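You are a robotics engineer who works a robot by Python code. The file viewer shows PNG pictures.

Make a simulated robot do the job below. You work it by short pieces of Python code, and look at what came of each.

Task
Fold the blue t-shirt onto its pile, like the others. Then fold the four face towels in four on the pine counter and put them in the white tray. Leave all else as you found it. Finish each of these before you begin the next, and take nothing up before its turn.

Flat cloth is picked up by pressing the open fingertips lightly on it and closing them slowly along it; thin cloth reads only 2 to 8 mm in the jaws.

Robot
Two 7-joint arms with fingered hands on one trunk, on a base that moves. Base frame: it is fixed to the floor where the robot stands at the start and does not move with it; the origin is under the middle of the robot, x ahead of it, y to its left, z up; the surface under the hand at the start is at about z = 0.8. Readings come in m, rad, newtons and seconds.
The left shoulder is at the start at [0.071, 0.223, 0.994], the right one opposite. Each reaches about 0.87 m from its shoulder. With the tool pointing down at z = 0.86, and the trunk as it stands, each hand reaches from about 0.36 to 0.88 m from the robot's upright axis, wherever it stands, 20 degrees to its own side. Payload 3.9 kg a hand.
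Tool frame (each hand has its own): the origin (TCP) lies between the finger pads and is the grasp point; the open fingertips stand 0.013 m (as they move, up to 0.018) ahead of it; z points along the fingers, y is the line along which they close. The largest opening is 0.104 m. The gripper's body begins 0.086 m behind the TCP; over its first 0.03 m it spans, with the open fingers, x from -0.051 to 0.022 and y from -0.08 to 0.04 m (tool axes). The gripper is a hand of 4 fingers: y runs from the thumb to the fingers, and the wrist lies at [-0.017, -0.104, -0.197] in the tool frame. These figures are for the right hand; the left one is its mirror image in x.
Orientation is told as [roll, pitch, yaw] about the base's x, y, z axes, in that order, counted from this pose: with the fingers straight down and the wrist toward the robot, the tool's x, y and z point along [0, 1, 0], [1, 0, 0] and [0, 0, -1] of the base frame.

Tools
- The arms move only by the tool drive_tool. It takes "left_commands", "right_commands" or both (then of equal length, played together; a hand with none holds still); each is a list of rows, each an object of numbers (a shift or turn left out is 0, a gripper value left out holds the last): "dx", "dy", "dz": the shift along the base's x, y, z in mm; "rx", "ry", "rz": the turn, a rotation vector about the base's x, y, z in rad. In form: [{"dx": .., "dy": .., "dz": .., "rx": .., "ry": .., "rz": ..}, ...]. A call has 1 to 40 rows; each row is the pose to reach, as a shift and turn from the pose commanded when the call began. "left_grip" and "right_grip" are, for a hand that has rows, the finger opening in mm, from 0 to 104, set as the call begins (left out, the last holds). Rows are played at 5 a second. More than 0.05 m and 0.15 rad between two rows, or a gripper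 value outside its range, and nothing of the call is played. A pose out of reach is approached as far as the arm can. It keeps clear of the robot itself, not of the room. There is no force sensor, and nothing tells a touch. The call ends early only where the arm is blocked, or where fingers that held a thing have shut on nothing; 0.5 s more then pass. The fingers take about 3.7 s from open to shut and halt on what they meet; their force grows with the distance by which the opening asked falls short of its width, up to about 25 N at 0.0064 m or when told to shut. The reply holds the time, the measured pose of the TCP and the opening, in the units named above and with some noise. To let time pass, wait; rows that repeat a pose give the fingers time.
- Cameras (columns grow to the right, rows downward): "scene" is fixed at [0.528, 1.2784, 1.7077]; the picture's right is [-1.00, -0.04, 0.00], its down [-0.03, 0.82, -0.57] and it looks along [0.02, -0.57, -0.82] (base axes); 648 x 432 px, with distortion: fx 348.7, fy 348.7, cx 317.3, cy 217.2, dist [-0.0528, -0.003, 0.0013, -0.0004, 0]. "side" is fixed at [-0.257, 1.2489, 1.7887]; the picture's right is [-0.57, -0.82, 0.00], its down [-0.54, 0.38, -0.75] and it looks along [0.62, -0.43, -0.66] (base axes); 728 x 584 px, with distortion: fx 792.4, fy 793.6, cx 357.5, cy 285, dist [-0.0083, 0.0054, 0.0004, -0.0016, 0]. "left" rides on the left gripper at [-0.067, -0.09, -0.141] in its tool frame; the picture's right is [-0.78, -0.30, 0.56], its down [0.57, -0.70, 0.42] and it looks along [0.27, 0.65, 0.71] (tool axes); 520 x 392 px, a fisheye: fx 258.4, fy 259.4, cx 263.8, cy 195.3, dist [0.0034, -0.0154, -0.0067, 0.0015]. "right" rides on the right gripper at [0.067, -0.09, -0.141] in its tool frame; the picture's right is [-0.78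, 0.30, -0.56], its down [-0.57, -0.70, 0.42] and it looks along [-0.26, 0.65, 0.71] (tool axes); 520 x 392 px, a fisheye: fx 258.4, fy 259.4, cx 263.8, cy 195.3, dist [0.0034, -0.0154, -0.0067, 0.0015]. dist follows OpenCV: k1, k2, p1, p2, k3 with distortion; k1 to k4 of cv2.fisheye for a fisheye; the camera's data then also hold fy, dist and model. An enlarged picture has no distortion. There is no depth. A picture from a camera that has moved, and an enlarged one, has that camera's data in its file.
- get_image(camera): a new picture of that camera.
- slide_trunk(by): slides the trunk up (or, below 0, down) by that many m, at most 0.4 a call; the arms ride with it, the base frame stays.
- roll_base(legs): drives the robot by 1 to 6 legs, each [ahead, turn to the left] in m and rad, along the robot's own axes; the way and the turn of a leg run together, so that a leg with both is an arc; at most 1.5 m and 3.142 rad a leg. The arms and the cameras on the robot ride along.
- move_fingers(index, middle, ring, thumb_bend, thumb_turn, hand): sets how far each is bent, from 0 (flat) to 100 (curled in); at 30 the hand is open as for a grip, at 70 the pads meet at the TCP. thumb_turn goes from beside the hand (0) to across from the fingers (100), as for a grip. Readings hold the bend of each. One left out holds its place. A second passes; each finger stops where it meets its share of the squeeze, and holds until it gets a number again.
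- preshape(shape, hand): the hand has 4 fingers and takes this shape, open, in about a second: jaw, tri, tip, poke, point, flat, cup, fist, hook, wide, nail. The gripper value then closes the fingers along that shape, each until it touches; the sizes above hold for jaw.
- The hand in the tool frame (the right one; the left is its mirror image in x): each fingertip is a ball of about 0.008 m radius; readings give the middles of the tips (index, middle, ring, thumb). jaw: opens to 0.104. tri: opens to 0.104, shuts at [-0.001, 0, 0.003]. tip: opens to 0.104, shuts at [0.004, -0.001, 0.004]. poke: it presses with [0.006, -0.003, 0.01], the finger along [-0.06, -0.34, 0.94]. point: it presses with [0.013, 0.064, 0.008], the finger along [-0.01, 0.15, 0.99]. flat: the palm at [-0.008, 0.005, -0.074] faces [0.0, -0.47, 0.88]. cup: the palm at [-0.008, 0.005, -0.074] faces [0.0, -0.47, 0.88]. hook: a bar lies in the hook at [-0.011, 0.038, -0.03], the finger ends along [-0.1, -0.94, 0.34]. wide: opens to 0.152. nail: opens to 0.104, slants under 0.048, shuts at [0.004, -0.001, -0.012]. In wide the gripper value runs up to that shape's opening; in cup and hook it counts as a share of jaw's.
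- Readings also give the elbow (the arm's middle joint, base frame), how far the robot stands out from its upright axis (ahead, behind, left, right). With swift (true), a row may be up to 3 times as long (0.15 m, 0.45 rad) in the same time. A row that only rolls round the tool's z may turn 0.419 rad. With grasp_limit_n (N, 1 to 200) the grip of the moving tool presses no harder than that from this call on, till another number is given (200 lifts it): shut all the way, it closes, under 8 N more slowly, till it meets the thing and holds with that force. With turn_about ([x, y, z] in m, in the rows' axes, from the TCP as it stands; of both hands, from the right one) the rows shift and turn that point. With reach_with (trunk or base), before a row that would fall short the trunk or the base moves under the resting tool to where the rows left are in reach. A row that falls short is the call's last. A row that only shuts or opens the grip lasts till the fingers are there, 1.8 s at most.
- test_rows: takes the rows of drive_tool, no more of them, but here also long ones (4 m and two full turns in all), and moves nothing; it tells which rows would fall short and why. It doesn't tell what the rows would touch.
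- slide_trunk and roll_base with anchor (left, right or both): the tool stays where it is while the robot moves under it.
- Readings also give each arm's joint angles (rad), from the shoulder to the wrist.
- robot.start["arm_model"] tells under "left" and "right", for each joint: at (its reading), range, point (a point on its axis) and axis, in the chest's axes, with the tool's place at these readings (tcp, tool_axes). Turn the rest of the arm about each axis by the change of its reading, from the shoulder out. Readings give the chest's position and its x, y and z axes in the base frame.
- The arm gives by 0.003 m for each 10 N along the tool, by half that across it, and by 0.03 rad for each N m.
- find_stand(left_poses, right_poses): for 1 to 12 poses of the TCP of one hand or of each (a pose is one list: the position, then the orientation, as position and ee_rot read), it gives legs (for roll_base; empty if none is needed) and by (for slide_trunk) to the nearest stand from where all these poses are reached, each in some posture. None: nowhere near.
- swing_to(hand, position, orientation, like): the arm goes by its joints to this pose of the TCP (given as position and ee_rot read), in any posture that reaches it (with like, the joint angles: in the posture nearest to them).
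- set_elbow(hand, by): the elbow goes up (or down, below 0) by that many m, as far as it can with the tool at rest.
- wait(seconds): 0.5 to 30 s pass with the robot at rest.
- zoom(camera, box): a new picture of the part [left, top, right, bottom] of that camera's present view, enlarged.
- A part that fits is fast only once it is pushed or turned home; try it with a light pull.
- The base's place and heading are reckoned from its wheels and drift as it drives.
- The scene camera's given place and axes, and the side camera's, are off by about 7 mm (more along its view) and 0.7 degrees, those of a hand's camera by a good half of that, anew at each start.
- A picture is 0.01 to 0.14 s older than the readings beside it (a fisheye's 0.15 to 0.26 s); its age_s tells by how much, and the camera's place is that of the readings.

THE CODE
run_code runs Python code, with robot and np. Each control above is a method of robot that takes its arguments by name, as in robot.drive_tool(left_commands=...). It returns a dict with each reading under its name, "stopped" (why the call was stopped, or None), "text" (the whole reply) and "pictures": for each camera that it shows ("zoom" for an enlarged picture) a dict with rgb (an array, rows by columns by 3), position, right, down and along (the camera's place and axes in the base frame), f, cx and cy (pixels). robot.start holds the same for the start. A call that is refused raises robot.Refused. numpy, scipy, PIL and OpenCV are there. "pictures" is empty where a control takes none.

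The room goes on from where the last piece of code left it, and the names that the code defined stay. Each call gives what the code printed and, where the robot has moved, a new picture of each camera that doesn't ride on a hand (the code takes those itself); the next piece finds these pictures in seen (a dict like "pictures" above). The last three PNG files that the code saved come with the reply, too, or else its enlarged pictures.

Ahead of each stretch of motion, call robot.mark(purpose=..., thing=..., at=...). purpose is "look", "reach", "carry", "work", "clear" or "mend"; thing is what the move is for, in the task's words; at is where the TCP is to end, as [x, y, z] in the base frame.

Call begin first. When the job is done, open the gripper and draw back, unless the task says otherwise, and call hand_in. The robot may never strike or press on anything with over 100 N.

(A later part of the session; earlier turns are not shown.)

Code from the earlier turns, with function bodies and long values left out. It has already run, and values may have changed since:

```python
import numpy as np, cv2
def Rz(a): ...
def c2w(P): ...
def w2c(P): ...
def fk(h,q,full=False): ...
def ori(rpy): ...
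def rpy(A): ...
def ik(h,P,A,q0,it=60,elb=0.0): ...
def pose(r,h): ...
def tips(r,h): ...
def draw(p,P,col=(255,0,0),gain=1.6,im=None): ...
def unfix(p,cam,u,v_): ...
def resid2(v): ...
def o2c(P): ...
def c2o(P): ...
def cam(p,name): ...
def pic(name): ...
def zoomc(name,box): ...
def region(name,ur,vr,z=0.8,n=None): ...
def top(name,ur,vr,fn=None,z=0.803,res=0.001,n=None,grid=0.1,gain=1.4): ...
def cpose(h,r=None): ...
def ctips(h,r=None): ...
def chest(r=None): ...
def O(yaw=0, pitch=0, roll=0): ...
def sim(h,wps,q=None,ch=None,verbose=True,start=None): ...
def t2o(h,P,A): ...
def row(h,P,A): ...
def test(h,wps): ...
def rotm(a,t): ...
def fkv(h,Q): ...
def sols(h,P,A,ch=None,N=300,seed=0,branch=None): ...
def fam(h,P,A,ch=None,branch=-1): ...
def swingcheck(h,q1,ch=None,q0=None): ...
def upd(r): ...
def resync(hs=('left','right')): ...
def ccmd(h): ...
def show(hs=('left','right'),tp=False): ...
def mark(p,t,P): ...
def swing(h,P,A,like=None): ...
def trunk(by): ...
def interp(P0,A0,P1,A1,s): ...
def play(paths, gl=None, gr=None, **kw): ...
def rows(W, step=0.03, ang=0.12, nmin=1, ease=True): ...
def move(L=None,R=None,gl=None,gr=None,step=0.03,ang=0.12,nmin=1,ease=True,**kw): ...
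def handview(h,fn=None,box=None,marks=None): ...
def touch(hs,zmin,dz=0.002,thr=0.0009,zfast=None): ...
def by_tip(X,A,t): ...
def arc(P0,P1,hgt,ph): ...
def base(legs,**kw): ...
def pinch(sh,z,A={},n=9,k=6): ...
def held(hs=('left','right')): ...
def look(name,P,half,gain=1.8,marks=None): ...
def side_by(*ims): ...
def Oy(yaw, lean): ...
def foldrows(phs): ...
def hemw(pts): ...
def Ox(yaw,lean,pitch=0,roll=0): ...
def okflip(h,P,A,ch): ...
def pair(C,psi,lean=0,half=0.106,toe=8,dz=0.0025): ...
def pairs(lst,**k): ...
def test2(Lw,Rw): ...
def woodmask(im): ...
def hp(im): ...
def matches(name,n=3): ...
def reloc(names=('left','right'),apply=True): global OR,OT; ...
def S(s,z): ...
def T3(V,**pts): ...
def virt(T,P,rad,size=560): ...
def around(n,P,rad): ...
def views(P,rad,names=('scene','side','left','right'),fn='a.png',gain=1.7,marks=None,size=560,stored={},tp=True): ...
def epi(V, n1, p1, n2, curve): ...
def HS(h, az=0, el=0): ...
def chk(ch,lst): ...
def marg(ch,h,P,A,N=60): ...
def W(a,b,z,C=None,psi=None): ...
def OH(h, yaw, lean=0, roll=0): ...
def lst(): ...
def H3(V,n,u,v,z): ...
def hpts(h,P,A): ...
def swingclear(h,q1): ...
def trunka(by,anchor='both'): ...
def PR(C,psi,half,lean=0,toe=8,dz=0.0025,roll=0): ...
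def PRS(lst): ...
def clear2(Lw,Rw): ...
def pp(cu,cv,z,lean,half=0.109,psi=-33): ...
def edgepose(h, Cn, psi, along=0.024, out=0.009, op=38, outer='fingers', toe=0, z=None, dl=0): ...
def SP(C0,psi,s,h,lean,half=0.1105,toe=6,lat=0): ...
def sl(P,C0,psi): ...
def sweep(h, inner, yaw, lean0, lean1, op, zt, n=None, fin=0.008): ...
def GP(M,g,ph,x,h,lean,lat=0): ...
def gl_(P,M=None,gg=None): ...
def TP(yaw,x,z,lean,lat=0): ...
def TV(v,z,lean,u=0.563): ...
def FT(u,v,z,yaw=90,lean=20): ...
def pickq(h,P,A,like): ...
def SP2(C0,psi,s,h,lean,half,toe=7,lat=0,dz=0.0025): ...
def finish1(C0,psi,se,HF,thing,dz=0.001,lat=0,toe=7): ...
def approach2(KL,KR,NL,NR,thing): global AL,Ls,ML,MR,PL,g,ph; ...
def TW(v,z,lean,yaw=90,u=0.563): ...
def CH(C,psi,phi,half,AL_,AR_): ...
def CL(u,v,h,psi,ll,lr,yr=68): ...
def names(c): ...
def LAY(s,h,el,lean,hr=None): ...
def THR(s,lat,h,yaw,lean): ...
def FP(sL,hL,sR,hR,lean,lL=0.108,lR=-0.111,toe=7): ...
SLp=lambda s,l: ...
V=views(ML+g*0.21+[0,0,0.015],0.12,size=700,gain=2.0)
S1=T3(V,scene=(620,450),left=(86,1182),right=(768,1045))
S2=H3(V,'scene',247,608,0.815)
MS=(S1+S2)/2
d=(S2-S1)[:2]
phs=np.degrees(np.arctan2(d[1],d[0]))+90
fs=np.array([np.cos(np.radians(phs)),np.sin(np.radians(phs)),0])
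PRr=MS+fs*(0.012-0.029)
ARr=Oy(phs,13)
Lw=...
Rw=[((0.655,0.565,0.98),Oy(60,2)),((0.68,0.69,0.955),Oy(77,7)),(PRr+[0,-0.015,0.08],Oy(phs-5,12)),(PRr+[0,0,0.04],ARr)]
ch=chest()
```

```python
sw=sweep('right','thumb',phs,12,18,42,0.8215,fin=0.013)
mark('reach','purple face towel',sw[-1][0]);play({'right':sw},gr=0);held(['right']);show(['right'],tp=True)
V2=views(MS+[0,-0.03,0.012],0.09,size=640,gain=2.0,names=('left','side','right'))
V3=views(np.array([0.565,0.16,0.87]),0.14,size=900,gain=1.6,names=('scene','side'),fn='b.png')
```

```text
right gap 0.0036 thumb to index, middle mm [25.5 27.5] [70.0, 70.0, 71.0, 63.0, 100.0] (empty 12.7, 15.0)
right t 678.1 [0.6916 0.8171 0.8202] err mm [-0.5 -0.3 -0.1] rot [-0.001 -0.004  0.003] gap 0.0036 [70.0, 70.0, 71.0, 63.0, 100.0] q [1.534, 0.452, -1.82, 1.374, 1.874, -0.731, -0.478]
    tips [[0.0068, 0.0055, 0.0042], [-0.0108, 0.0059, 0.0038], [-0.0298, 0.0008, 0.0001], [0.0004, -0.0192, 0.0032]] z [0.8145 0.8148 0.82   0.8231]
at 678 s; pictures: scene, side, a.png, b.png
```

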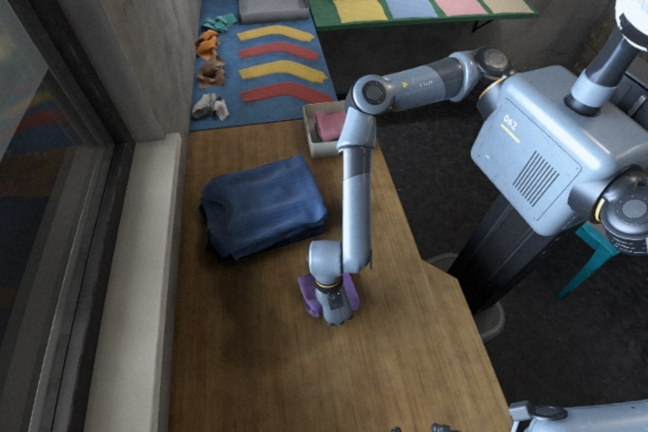

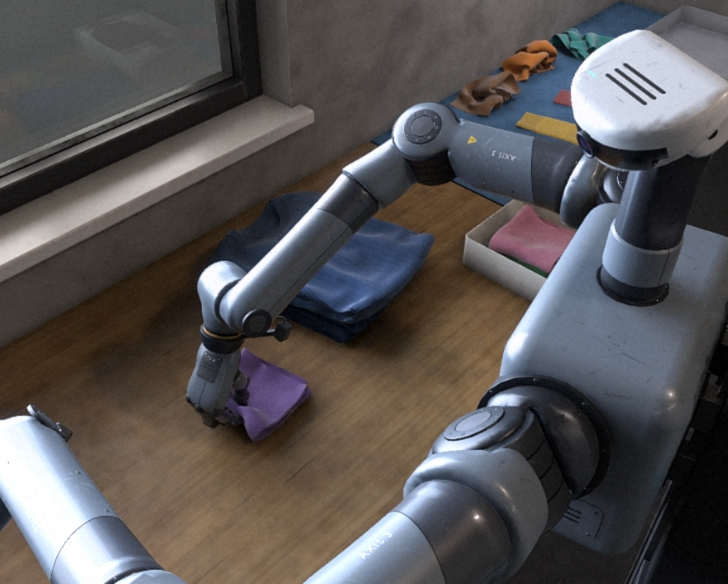

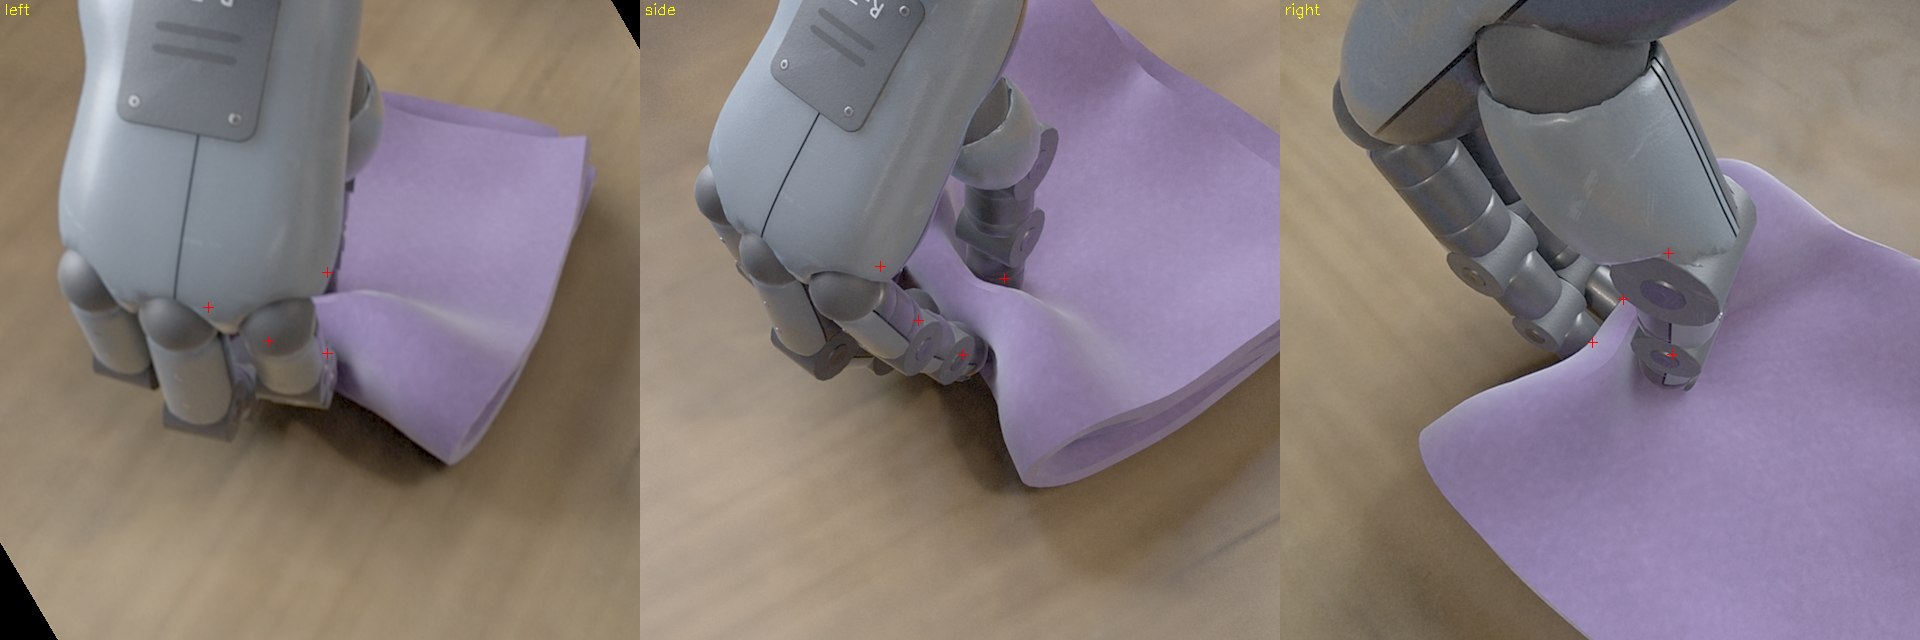

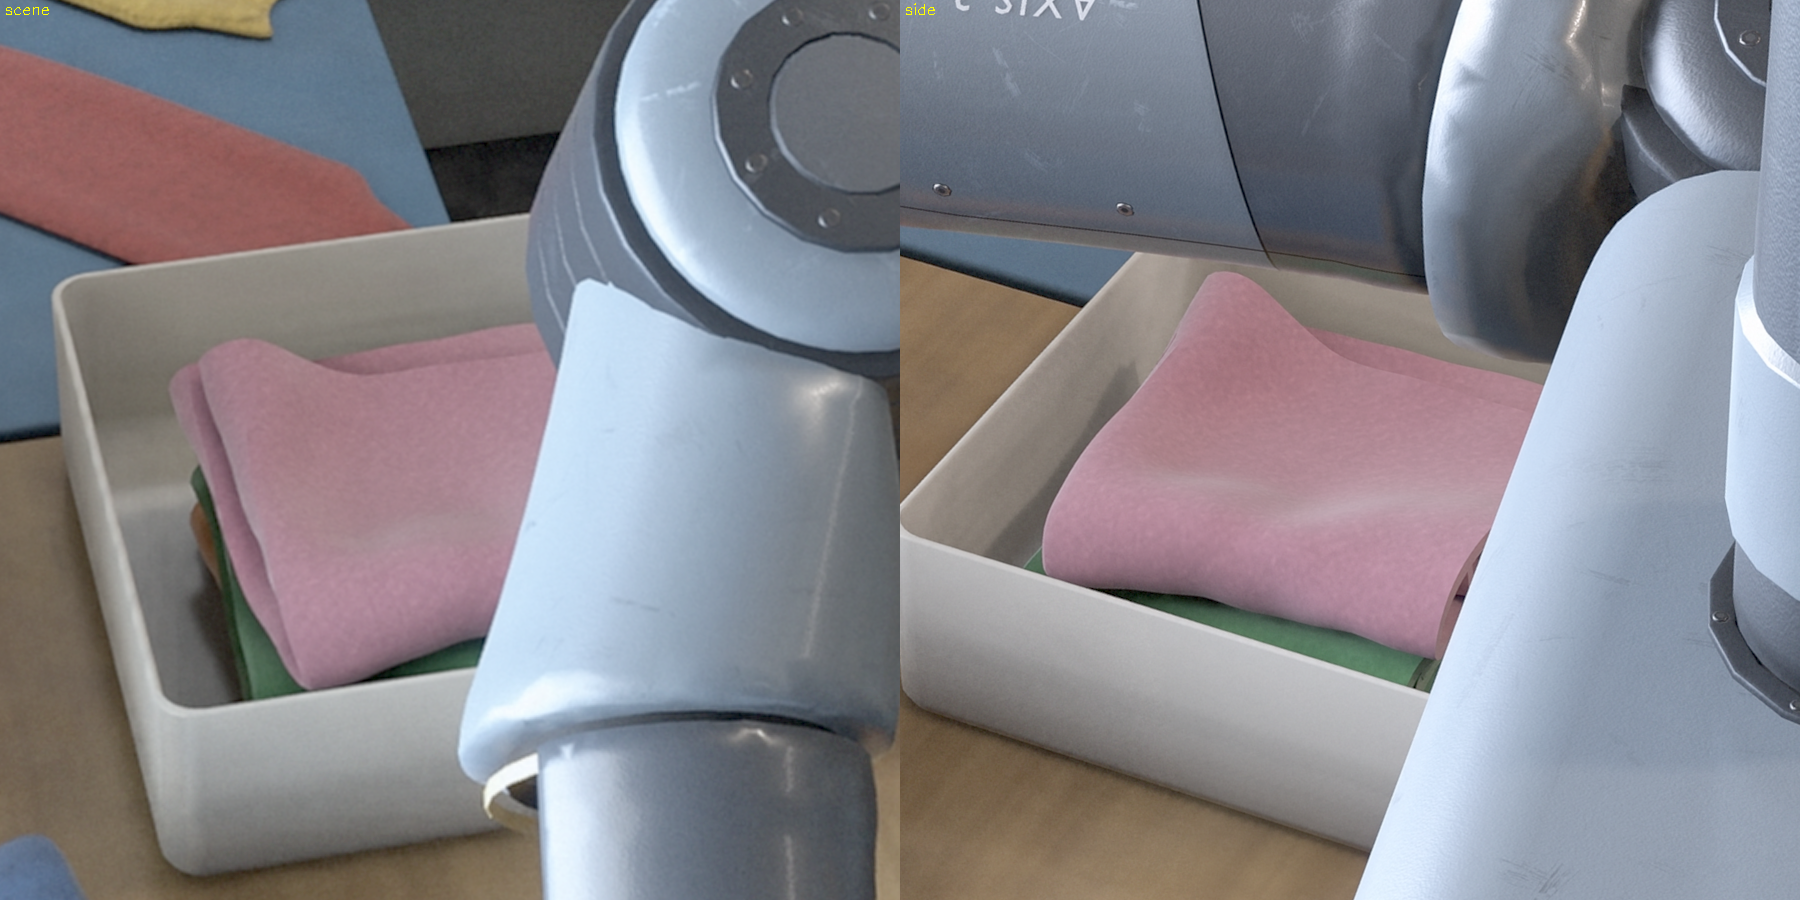

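```python
P,A=ccmd('right')
Rc=[(P+[0.003,-0.015,0.05],Oy(phs,18)),(P+[0.004,-0.06,0.155],Oy(phs-2,19)),((0.68,0.58,1.06),Oy(95,20)),((0.615,0.32,1.075),Oy(92,20)),TW(0.16,1.07,20,92,0.566)]
Rd=[TW(0.12,1.05,20,92),TW(0.105,1.025,20,94),TW(0.11,1.005,20,94),TW(0.14,0.98,19,93),TW(0.17,0.952,16,92),TW(0.186,0.928,13,90),TW(0.188,0.913,10,90)]
t=test('right',Rc+Rd)
```

```text
right every row is in reach
right fingertips at the last pose, as now bent (base frame): [[0.549, 0.315, 0.908], [0.566, 0.319, 0.908], [0.585, 0.319, 0.911], [0.561, 0.295, 0.913]]
at 678 s; pictures: scene, side
```

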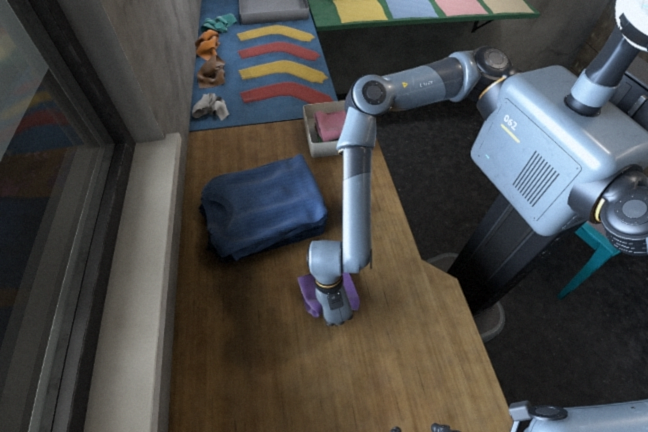

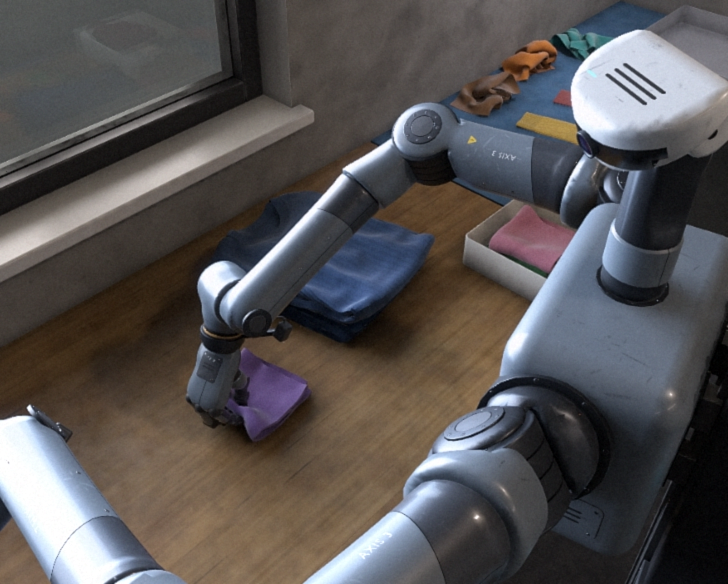

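```python
Rc[-1]=TW(0.135,1.062,20,92,0.566)
mark('carry','purple face towel',TW(0.19,0.913,10)[0]);move(R=Rc,step=0.035,ang=0.12);held(['right']);show(['right'])
V=views(np.array([0.565,0.14,0.94]),0.15,size=640,gain=1.8,names=('scene','side','right'))
```

```text
right gap 0.0 thumb to index, middle mm [22.4 24.7] [70.0, 70.0, 71.0, 64.0, 100.0] (empty 12.7, 15.0)
right t 683.7 [0.5662 0.1356 1.0617] err mm [ 0.2  0.6 -0.3] rot [ 0.007 -0.003  0.004] gap 0.0 [70.0, 70.0, 71.0, 64.0, 100.0] q [1.829, 2.374, -1.855, 1.845, 2.033, -1.614, -1.585]
at 684 s; pictures: scene, side, a.png
```

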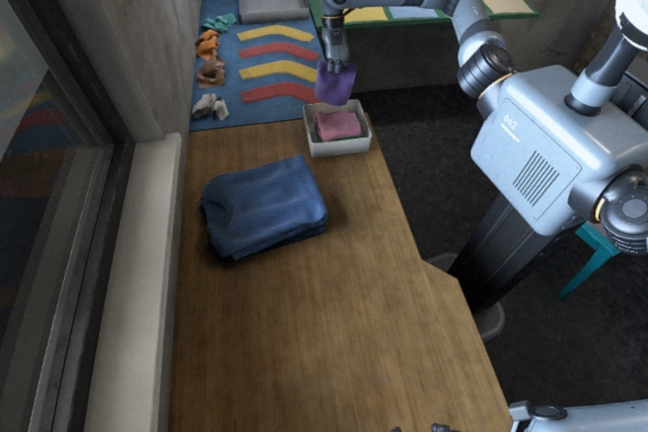

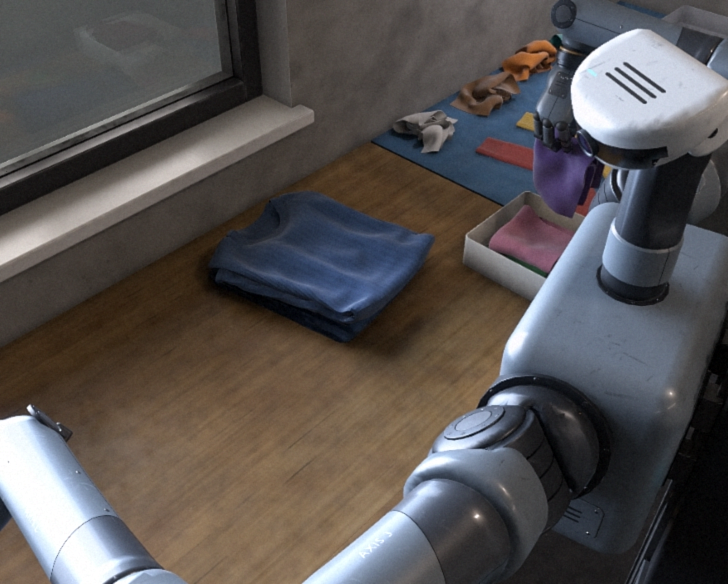

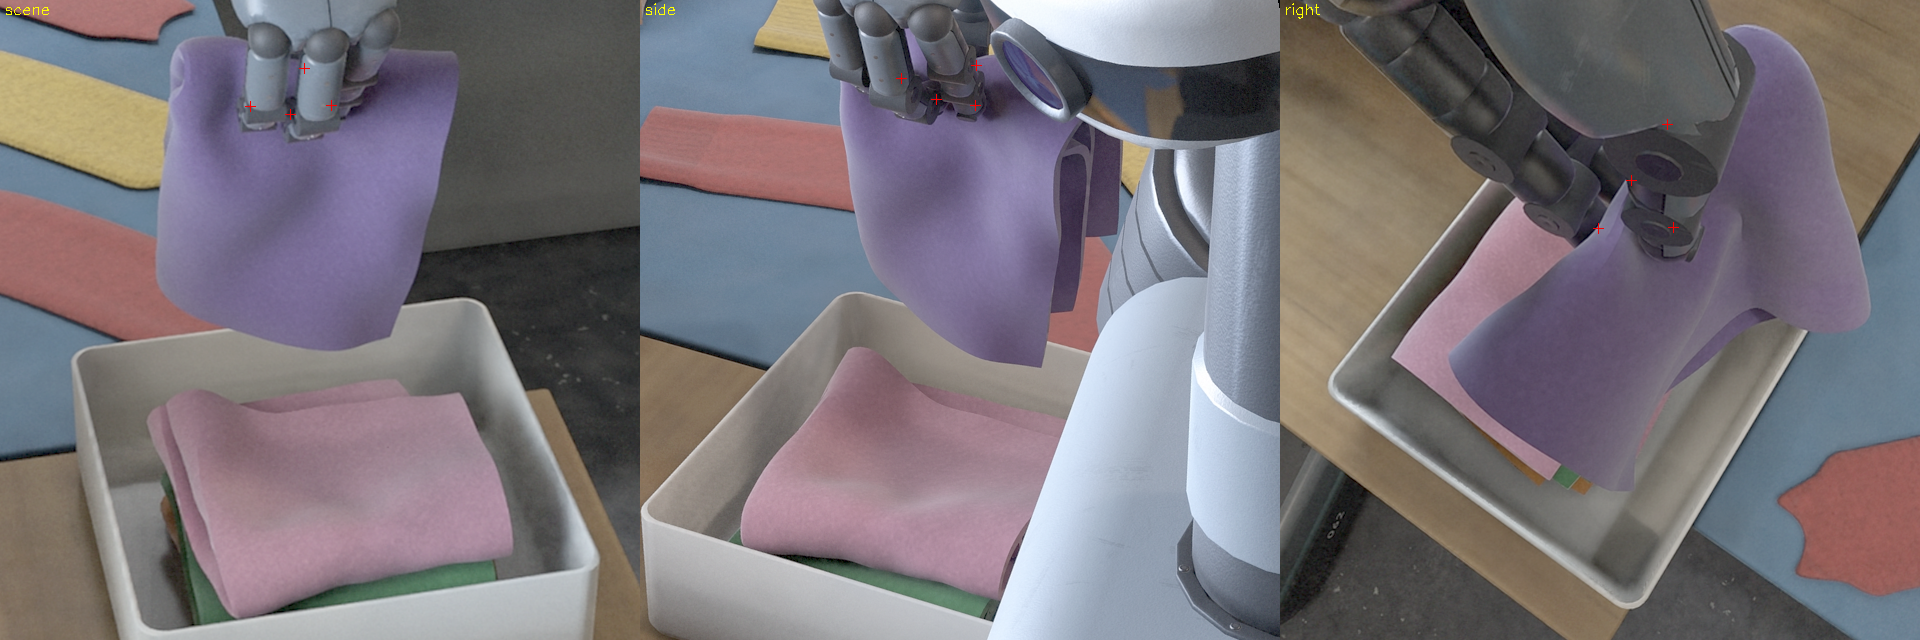

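```python
print('left layer near low');T3(V,scene=(390,337),side=(1042,366))
print('right layer near low');T3(V,side=(1118,232),right=(1632,488))
print('spine near');T3(V,scene=(457,60),right=(1449,355))
print('far low');epi(V,'scene',(158,285),'side',[(855,215),(865,255),(880,280),(920,310),(960,345)])
print('mid low');epi(V,'scene',(310,350),'side',[(880,280),(920,310),(960,345),(1000,362),(1042,366)])
epi(V,'scene',(230,328),'side',[(880,280),(920,310),(960,345),(1000,362),(1042,366)])
print('pink spine near');T3(V,scene=(511,553),right=(1393,357))
print('pink spine far');T3(V,scene=(235,617),side=(745,540))
print('pink hump');T3(V,scene=(195,390),side=(857,347))
print('pink lower near corner');T3(V,scene=(399,380),right=(1548,481))
V2=views(np.array([0.565,0.11,0.95]),0.11,size=640,gain=2.0,names=('side','right','left'))
```

```text
left layer near low
[0.5281 0.1282 0.9164] res mm [1.1 1.1]
right layer near low
[0.5086 0.0866 0.9741] res mm [0. 0.]
spine near
[0.5042 0.1424 1.0757] res mm [0.7 0.7]
far low
(158, 285) [0.6357 0.105  0.9465] res 0.0 [860. 237.]
mid low
(310, 350) [0.5618 0.1026 0.8936] res 0.1 [1000.  362.]
(230, 328) [0.6034 0.1145 0.9227] res 0.0 [912. 304.]
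pink spine near
[0.4964 0.2386 0.8669] res mm [0.2 0.2]
pink spine far
[0.6272 0.2421 0.8582] res mm [1.3 1.3]
pink hump
[0.6242 0.1323 0.9022] res mm [0.1 0.1]
pink lower near corner
[0.5052 0.1192 0.8785] res mm [15. 15.]
left not in view
at 684 s; pictures: a.png
```

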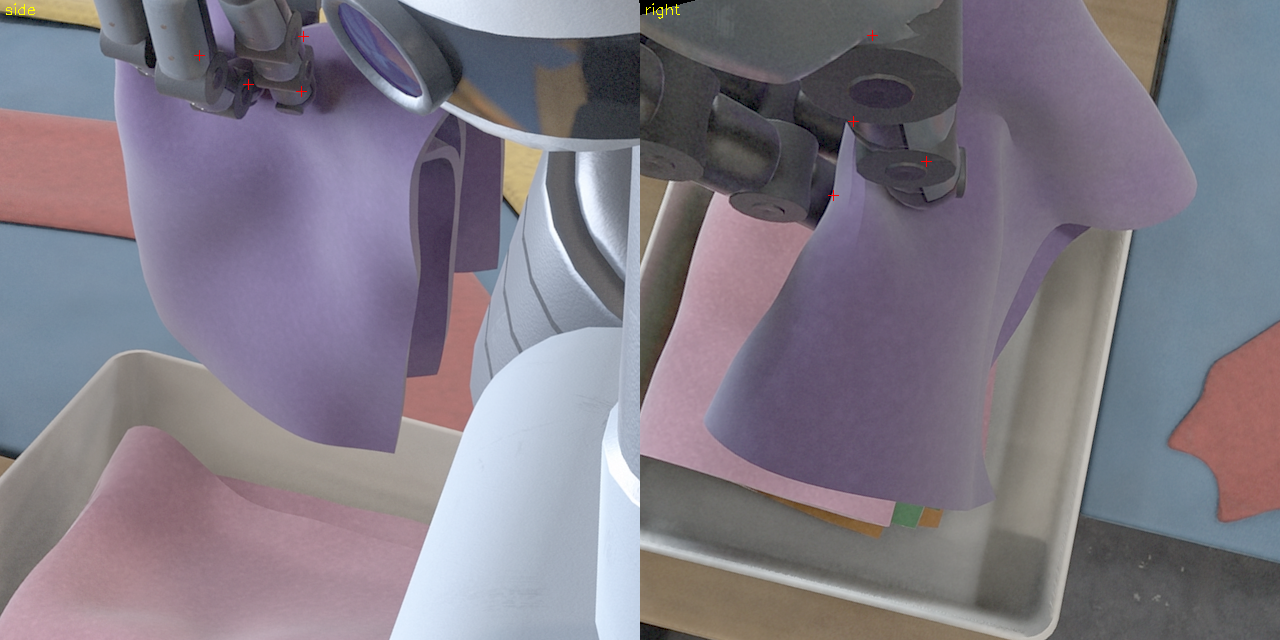

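```python
Rd=[TW(0.119,1.034,20,93,0.561),TW(0.115,1.016,19,94,0.559),TW(0.126,0.998,15,93,0.559),TW(0.142,0.977,11,92,0.559)]
t=test('right',Rd)
if 'every row' in t['text']:
    move(R=Rd,step=0.012,ang=0.06);held(['right']);show(['right'])
    V=views(np.array([0.562,0.13,0.915]),0.12,size=640,gain=1.9,names=('scene','side','right'))
```

```text
right every row is in reach
right fingertips at the last pose, as now bent (base frame): [[0.555, 0.267, 0.972], [0.572, 0.272, 0.97], [0.59, 0.275, 0.975], [0.568, 0.25, 0.977]]
right gap 0.0 thumb to index, middle mm [22.6 23.5] [69.0, 70.0, 71.0, 64.0, 100.0] (empty 12.7, 15.0)
right t 686.7 [0.559  0.1418 0.9769] err mm [-0.  -0.2 -0.1] rot [-0.004 -0.005 -0.002] gap 0.0 [69.0, 70.0, 71.0, 64.0, 100.0] q [1.838, 2.33, -2.105, 1.752, 2.147, -1.442, -1.745]
at 687 s; pictures: scene, side, a.png
```

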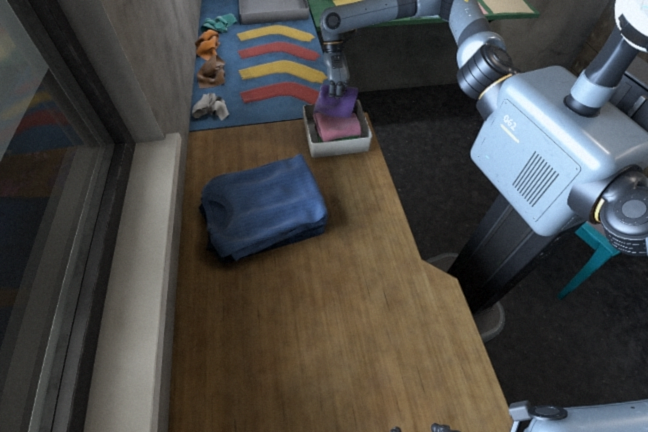

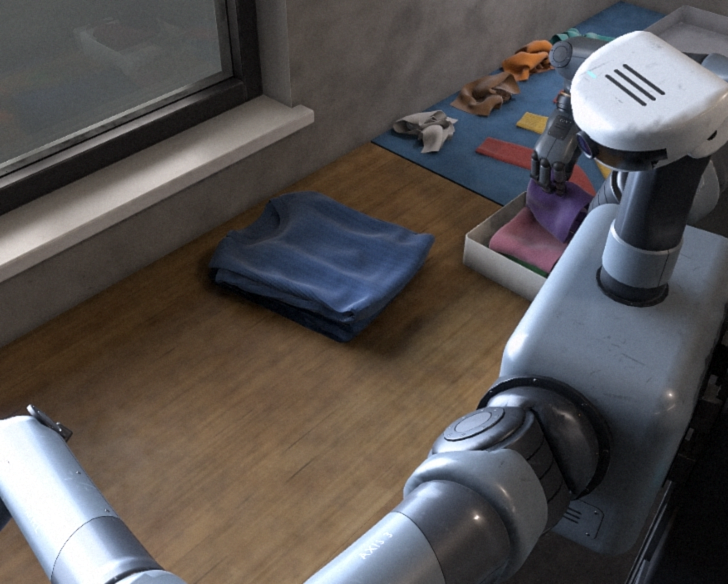

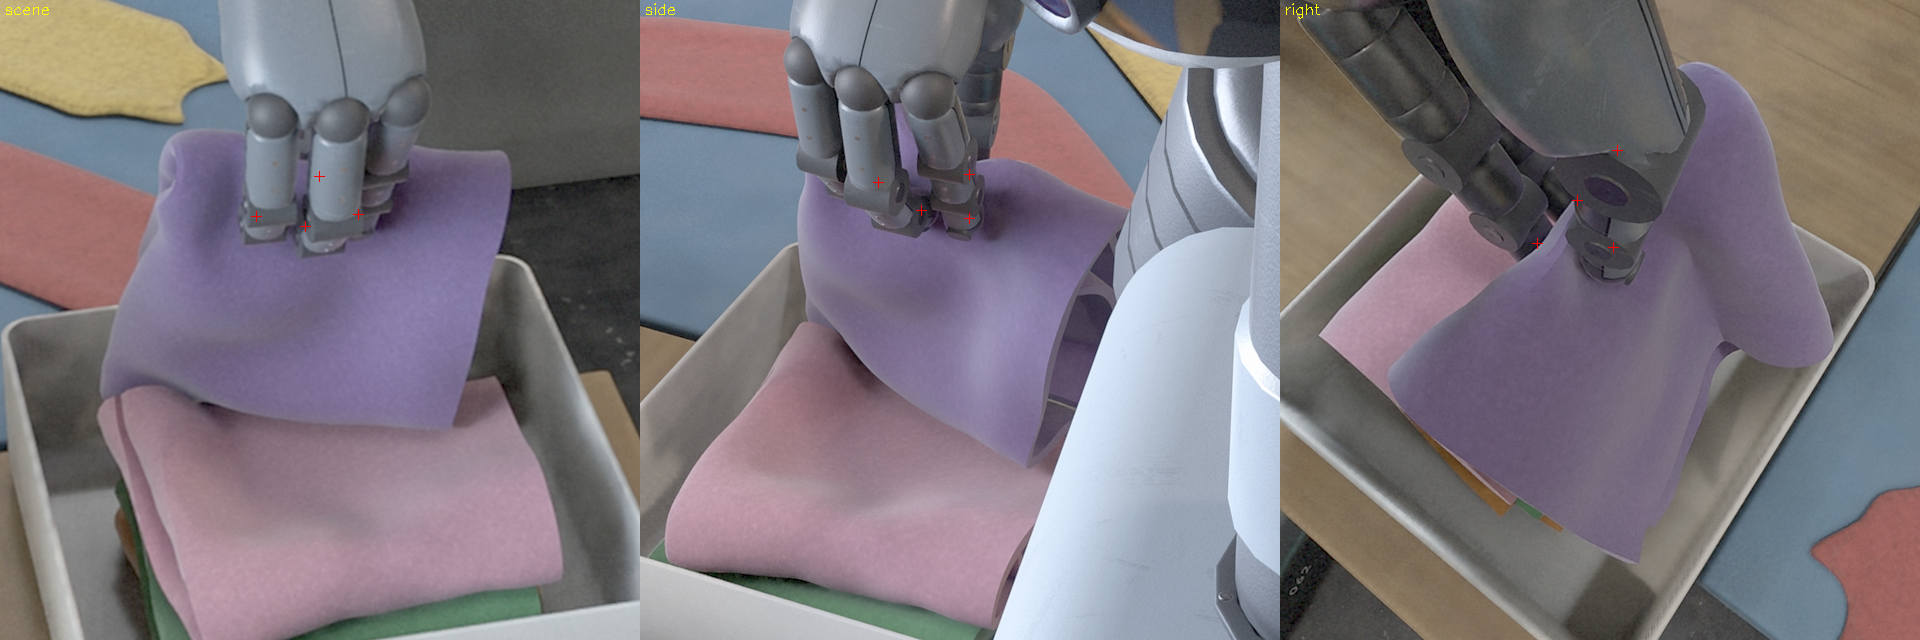

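```python
print('belly near');T3(V,scene=(453,428),side=(1030,466))
print('far corner bottom');T3(V,scene=(102,395),side=(808,322))
for z in (0.87,0.88,0.89,0.90):print(z,np.round(H3(V,'right',1638,560,z),3),np.round(H3(V,'right',1820,362,z),3),np.round(H3(V,'right',1718,365,z),3))
V2=views(np.array([0.53,0.10,0.89]),0.07,size=640,gain=2.2,names=('scene','side','right'))
```

```text
belly near
[0.518  0.1622 0.8816] res mm [0.8 0.8]
far corner bottom
[0.6419 0.1024 0.8721] res mm [0.8 0.8]
0.87 [0.505 0.069 0.87 ] [0.619 0.051 0.87 ] [0.591 0.087 0.87 ]
0.88 [0.504 0.069 0.88 ] [0.614 0.052 0.88 ] [0.587 0.086 0.88 ]
0.89 [0.503 0.069 0.89 ] [0.609 0.053 0.89 ] [0.583 0.086 0.89 ]
0.9 [0.503 0.07  0.9  ] [0.604 0.054 0.9  ] [0.579 0.086 0.9  ]
at 687 s; pictures: a.png
```

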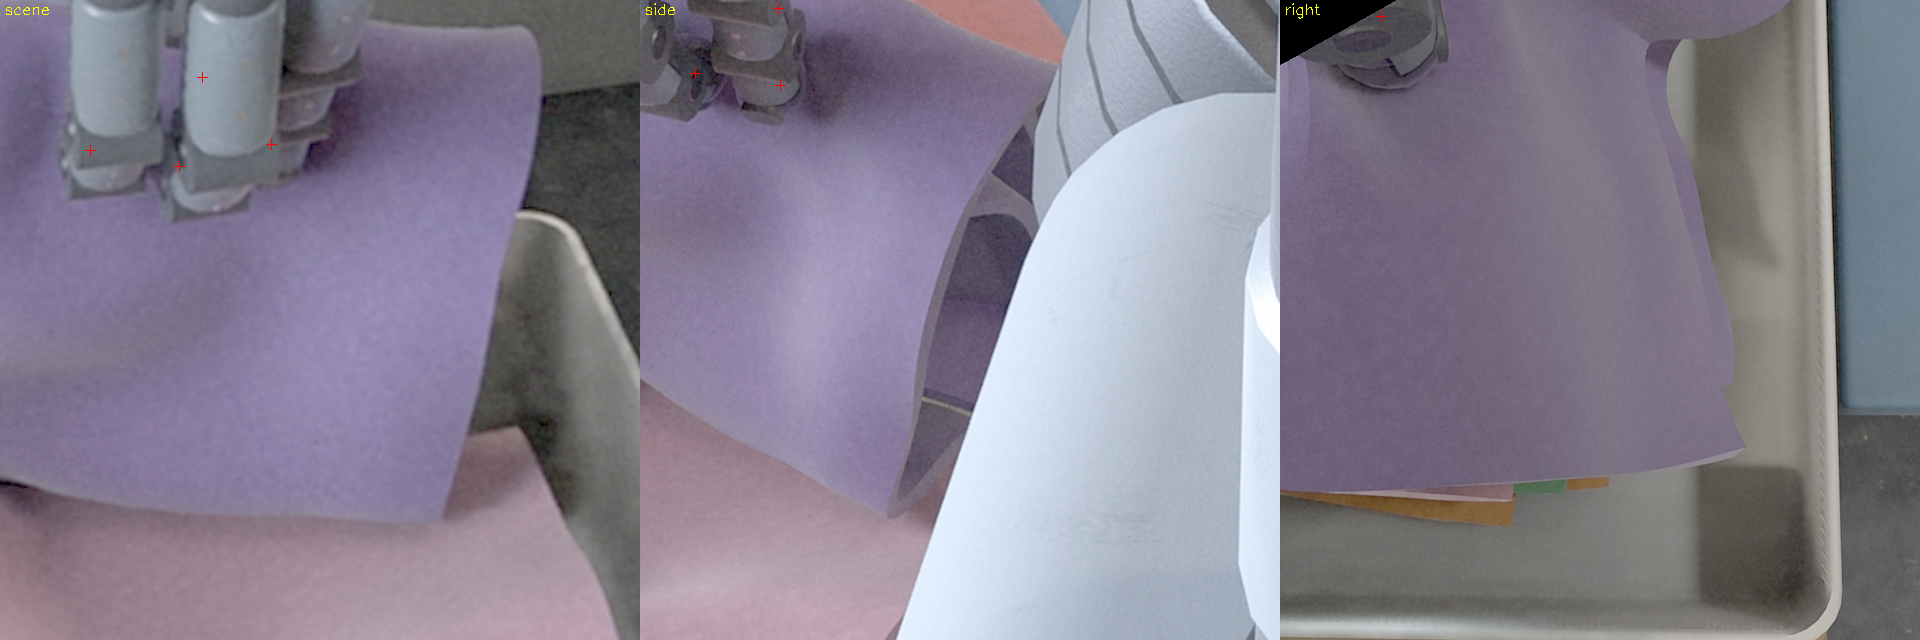

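```python
Rd=[TW(0.166,0.962,9,90,0.559),TW(0.188,0.942,7,88,0.559),TW(0.201,0.923,7,87,0.559)]
t=test('right',Rd)
if 'every row' in t['text']:
    move(R=Rd,step=0.011,ang=0.06);held(['right']);show(['right'])
    V=views(np.array([0.562,0.16,0.90]),0.12,size=640,gain=1.9,names=('scene','side','right'))
```

```text
right every row is in reach
right fingertips at the last pose, as now bent (base frame): [[0.543, 0.327, 0.918], [0.56, 0.329, 0.916], [0.578, 0.33, 0.922], [0.554, 0.307, 0.922]]
right gap 0.0 thumb to index, middle mm [23.4 25.1] [69.0, 70.0, 71.0, 65.0, 100.0] (empty 12.7, 15.0)
right t 689.8 [0.558  0.2011 0.922 ] err mm [-1.   0.1 -1. ] rot [ 0.    -0.    -0.004] gap 0.0 [69.0, 70.0, 71.0, 65.0, 100.0] q [1.689, 2.267, -2.152, 1.873, 2.269, -1.175, -1.691]
at 690 s; pictures: scene, side, a.png
```

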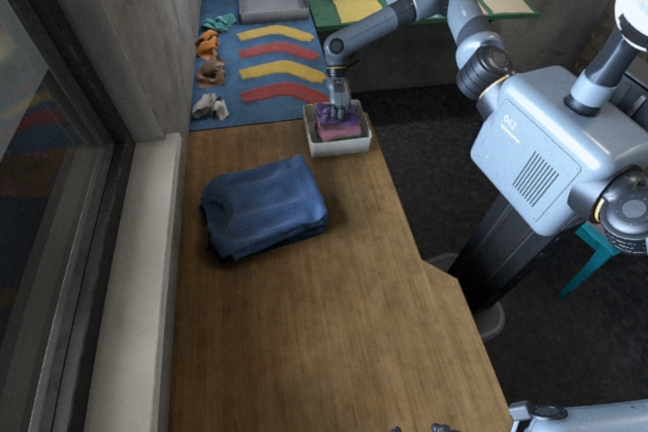

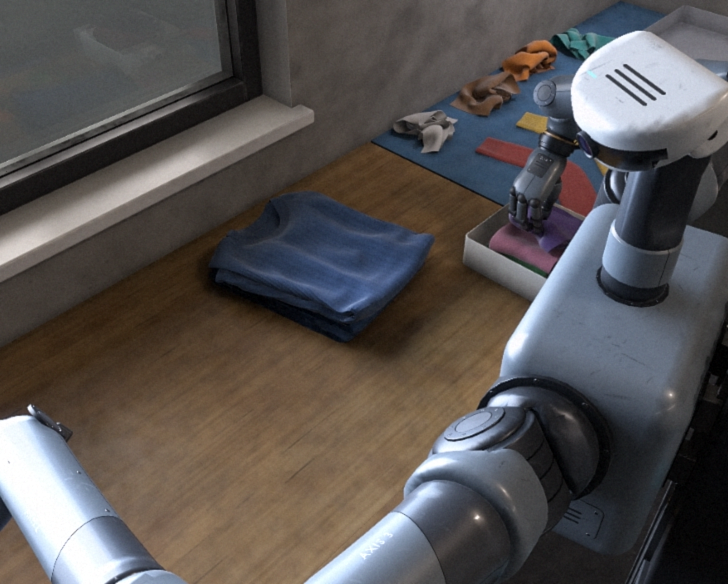

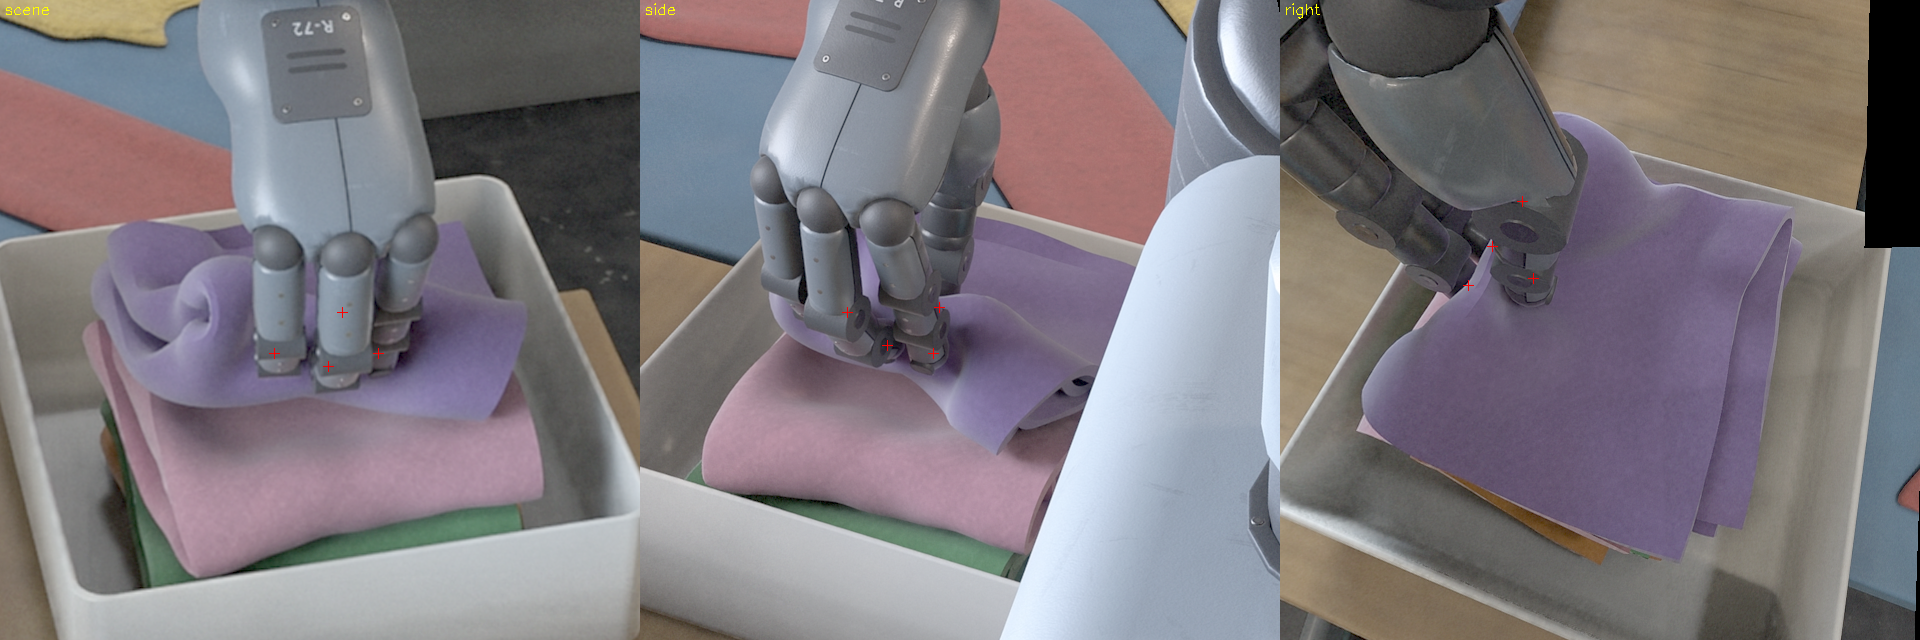

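```python
Rr=[TW(v,z,ln,87,0.559) for v,z,ln in [(0.202,0.923,7),(0.203,0.923,7),(0.205,0.924,6),(0.208,0.924,5),(0.212,0.925,3),(0.215,0.926,2),(0.217,0.927,1)]]
mark('clear','purple face towel',Rr[-1][0]);play({'right':Rr},gr=42);show(['right'],tp=True)
V=views(np.array([0.562,0.17,0.90]),0.12,size=640,gain=1.9,names=('scene','side','right'))
```

```text
right t 691.8 [0.5594 0.2175 0.9267] err mm [ 0.4  0.5 -0.3] rot [-0.001  0.003 -0.002] gap 0.0437 [54.0, 54.0, 54.0, 53.0, 100.0] q [1.723, 2.258, -2.18, 1.834, 2.379, -1.211, -1.747]
    tips [[0.009, 0.0294, 0.0039], [-0.0108, 0.0294, 0.0038], [-0.0314, 0.0291, 0.0004], [0.0001, -0.0307, 0.0032]] z [0.9223 0.9223 0.9257 0.9241]
at 692 s; pictures: scene, side, a.png
```

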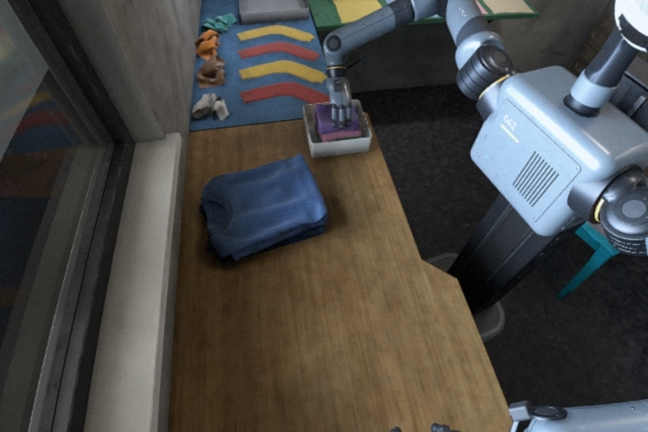

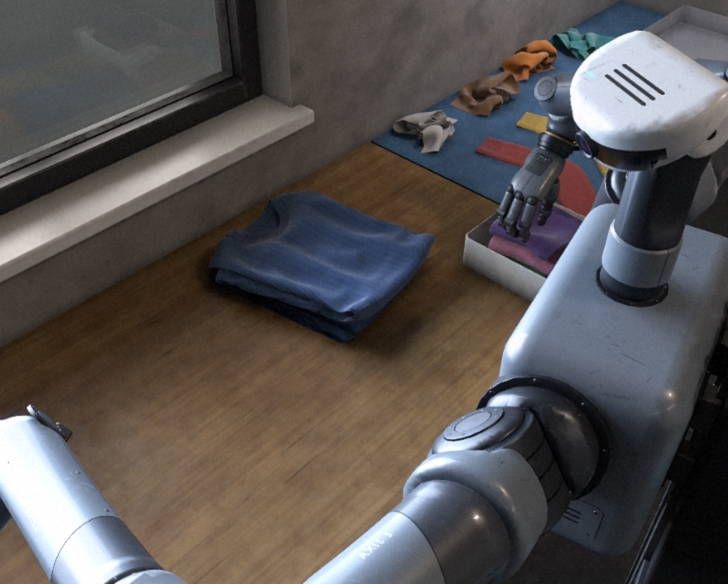

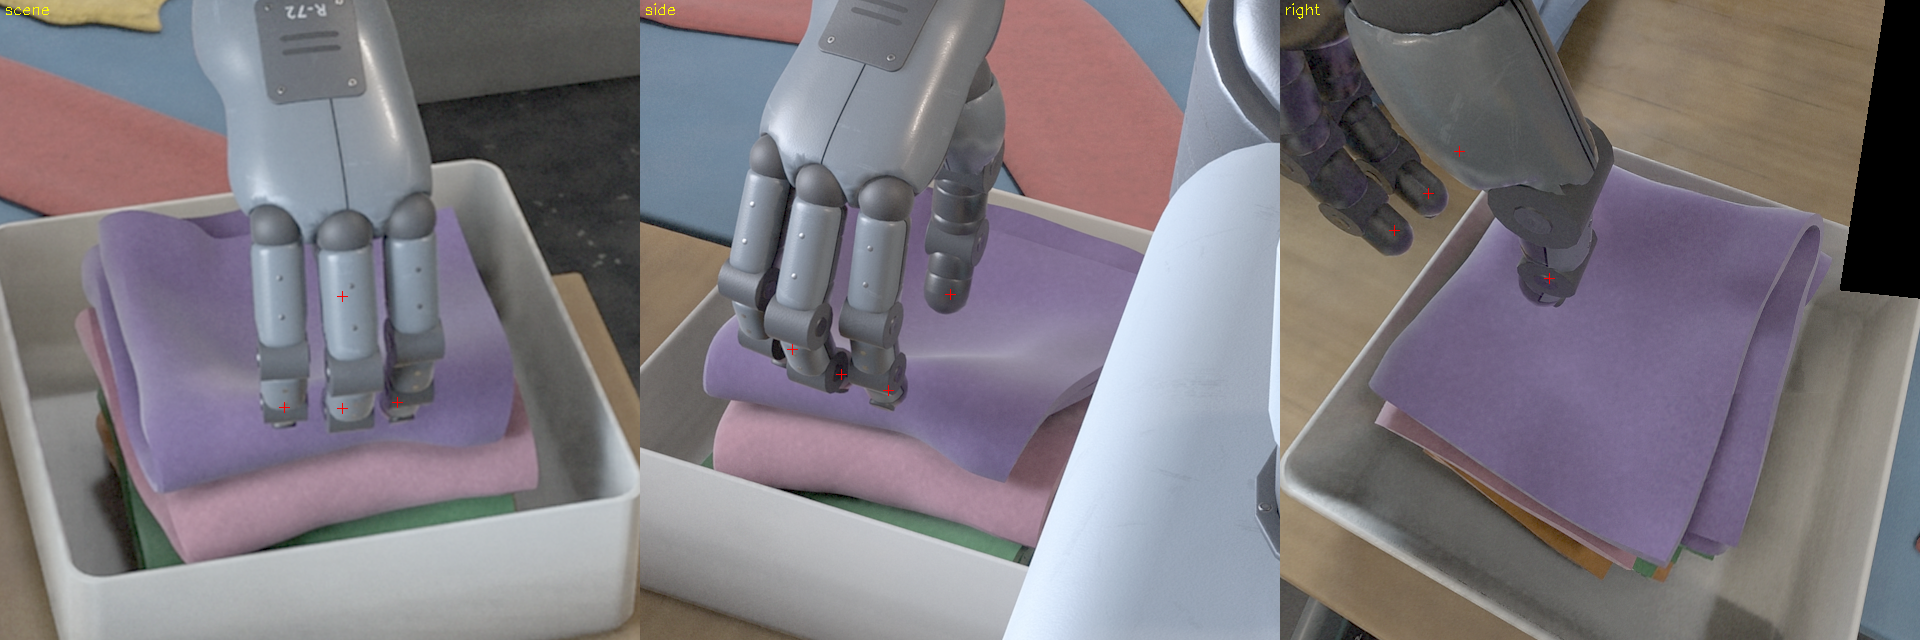

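```python
Rw=[TW(0.219,0.97,0,86,0.559),TW(0.235,1.03,-2,80,0.56)]
mark('clear','purple face towel',Rw[-1][0]);move(R=Rw,step=0.03);show(['right'])
V=views(np.array([0.565,0.16,0.875]),0.135,size=900,gain=1.8,names=('scene','side'),tp=False)
Vr=views(np.array([0.565,0.16,0.875]),0.15,size=900,gain=1.8,names=('right',),fn='b.png',tp=False)
```

```text
right t 693.3 [0.5604 0.2353 1.0295] err mm [ 0.4  0.3 -0.5] rot [-0.002  0.003  0.004] gap 0.0437 [54.0, 54.0, 54.0, 53.0, 100.0] q [1.745, 2.443, -1.894, 1.95, 2.389, -1.395, -1.463]
at 693 s; pictures: scene, side, a.png, b.png
```

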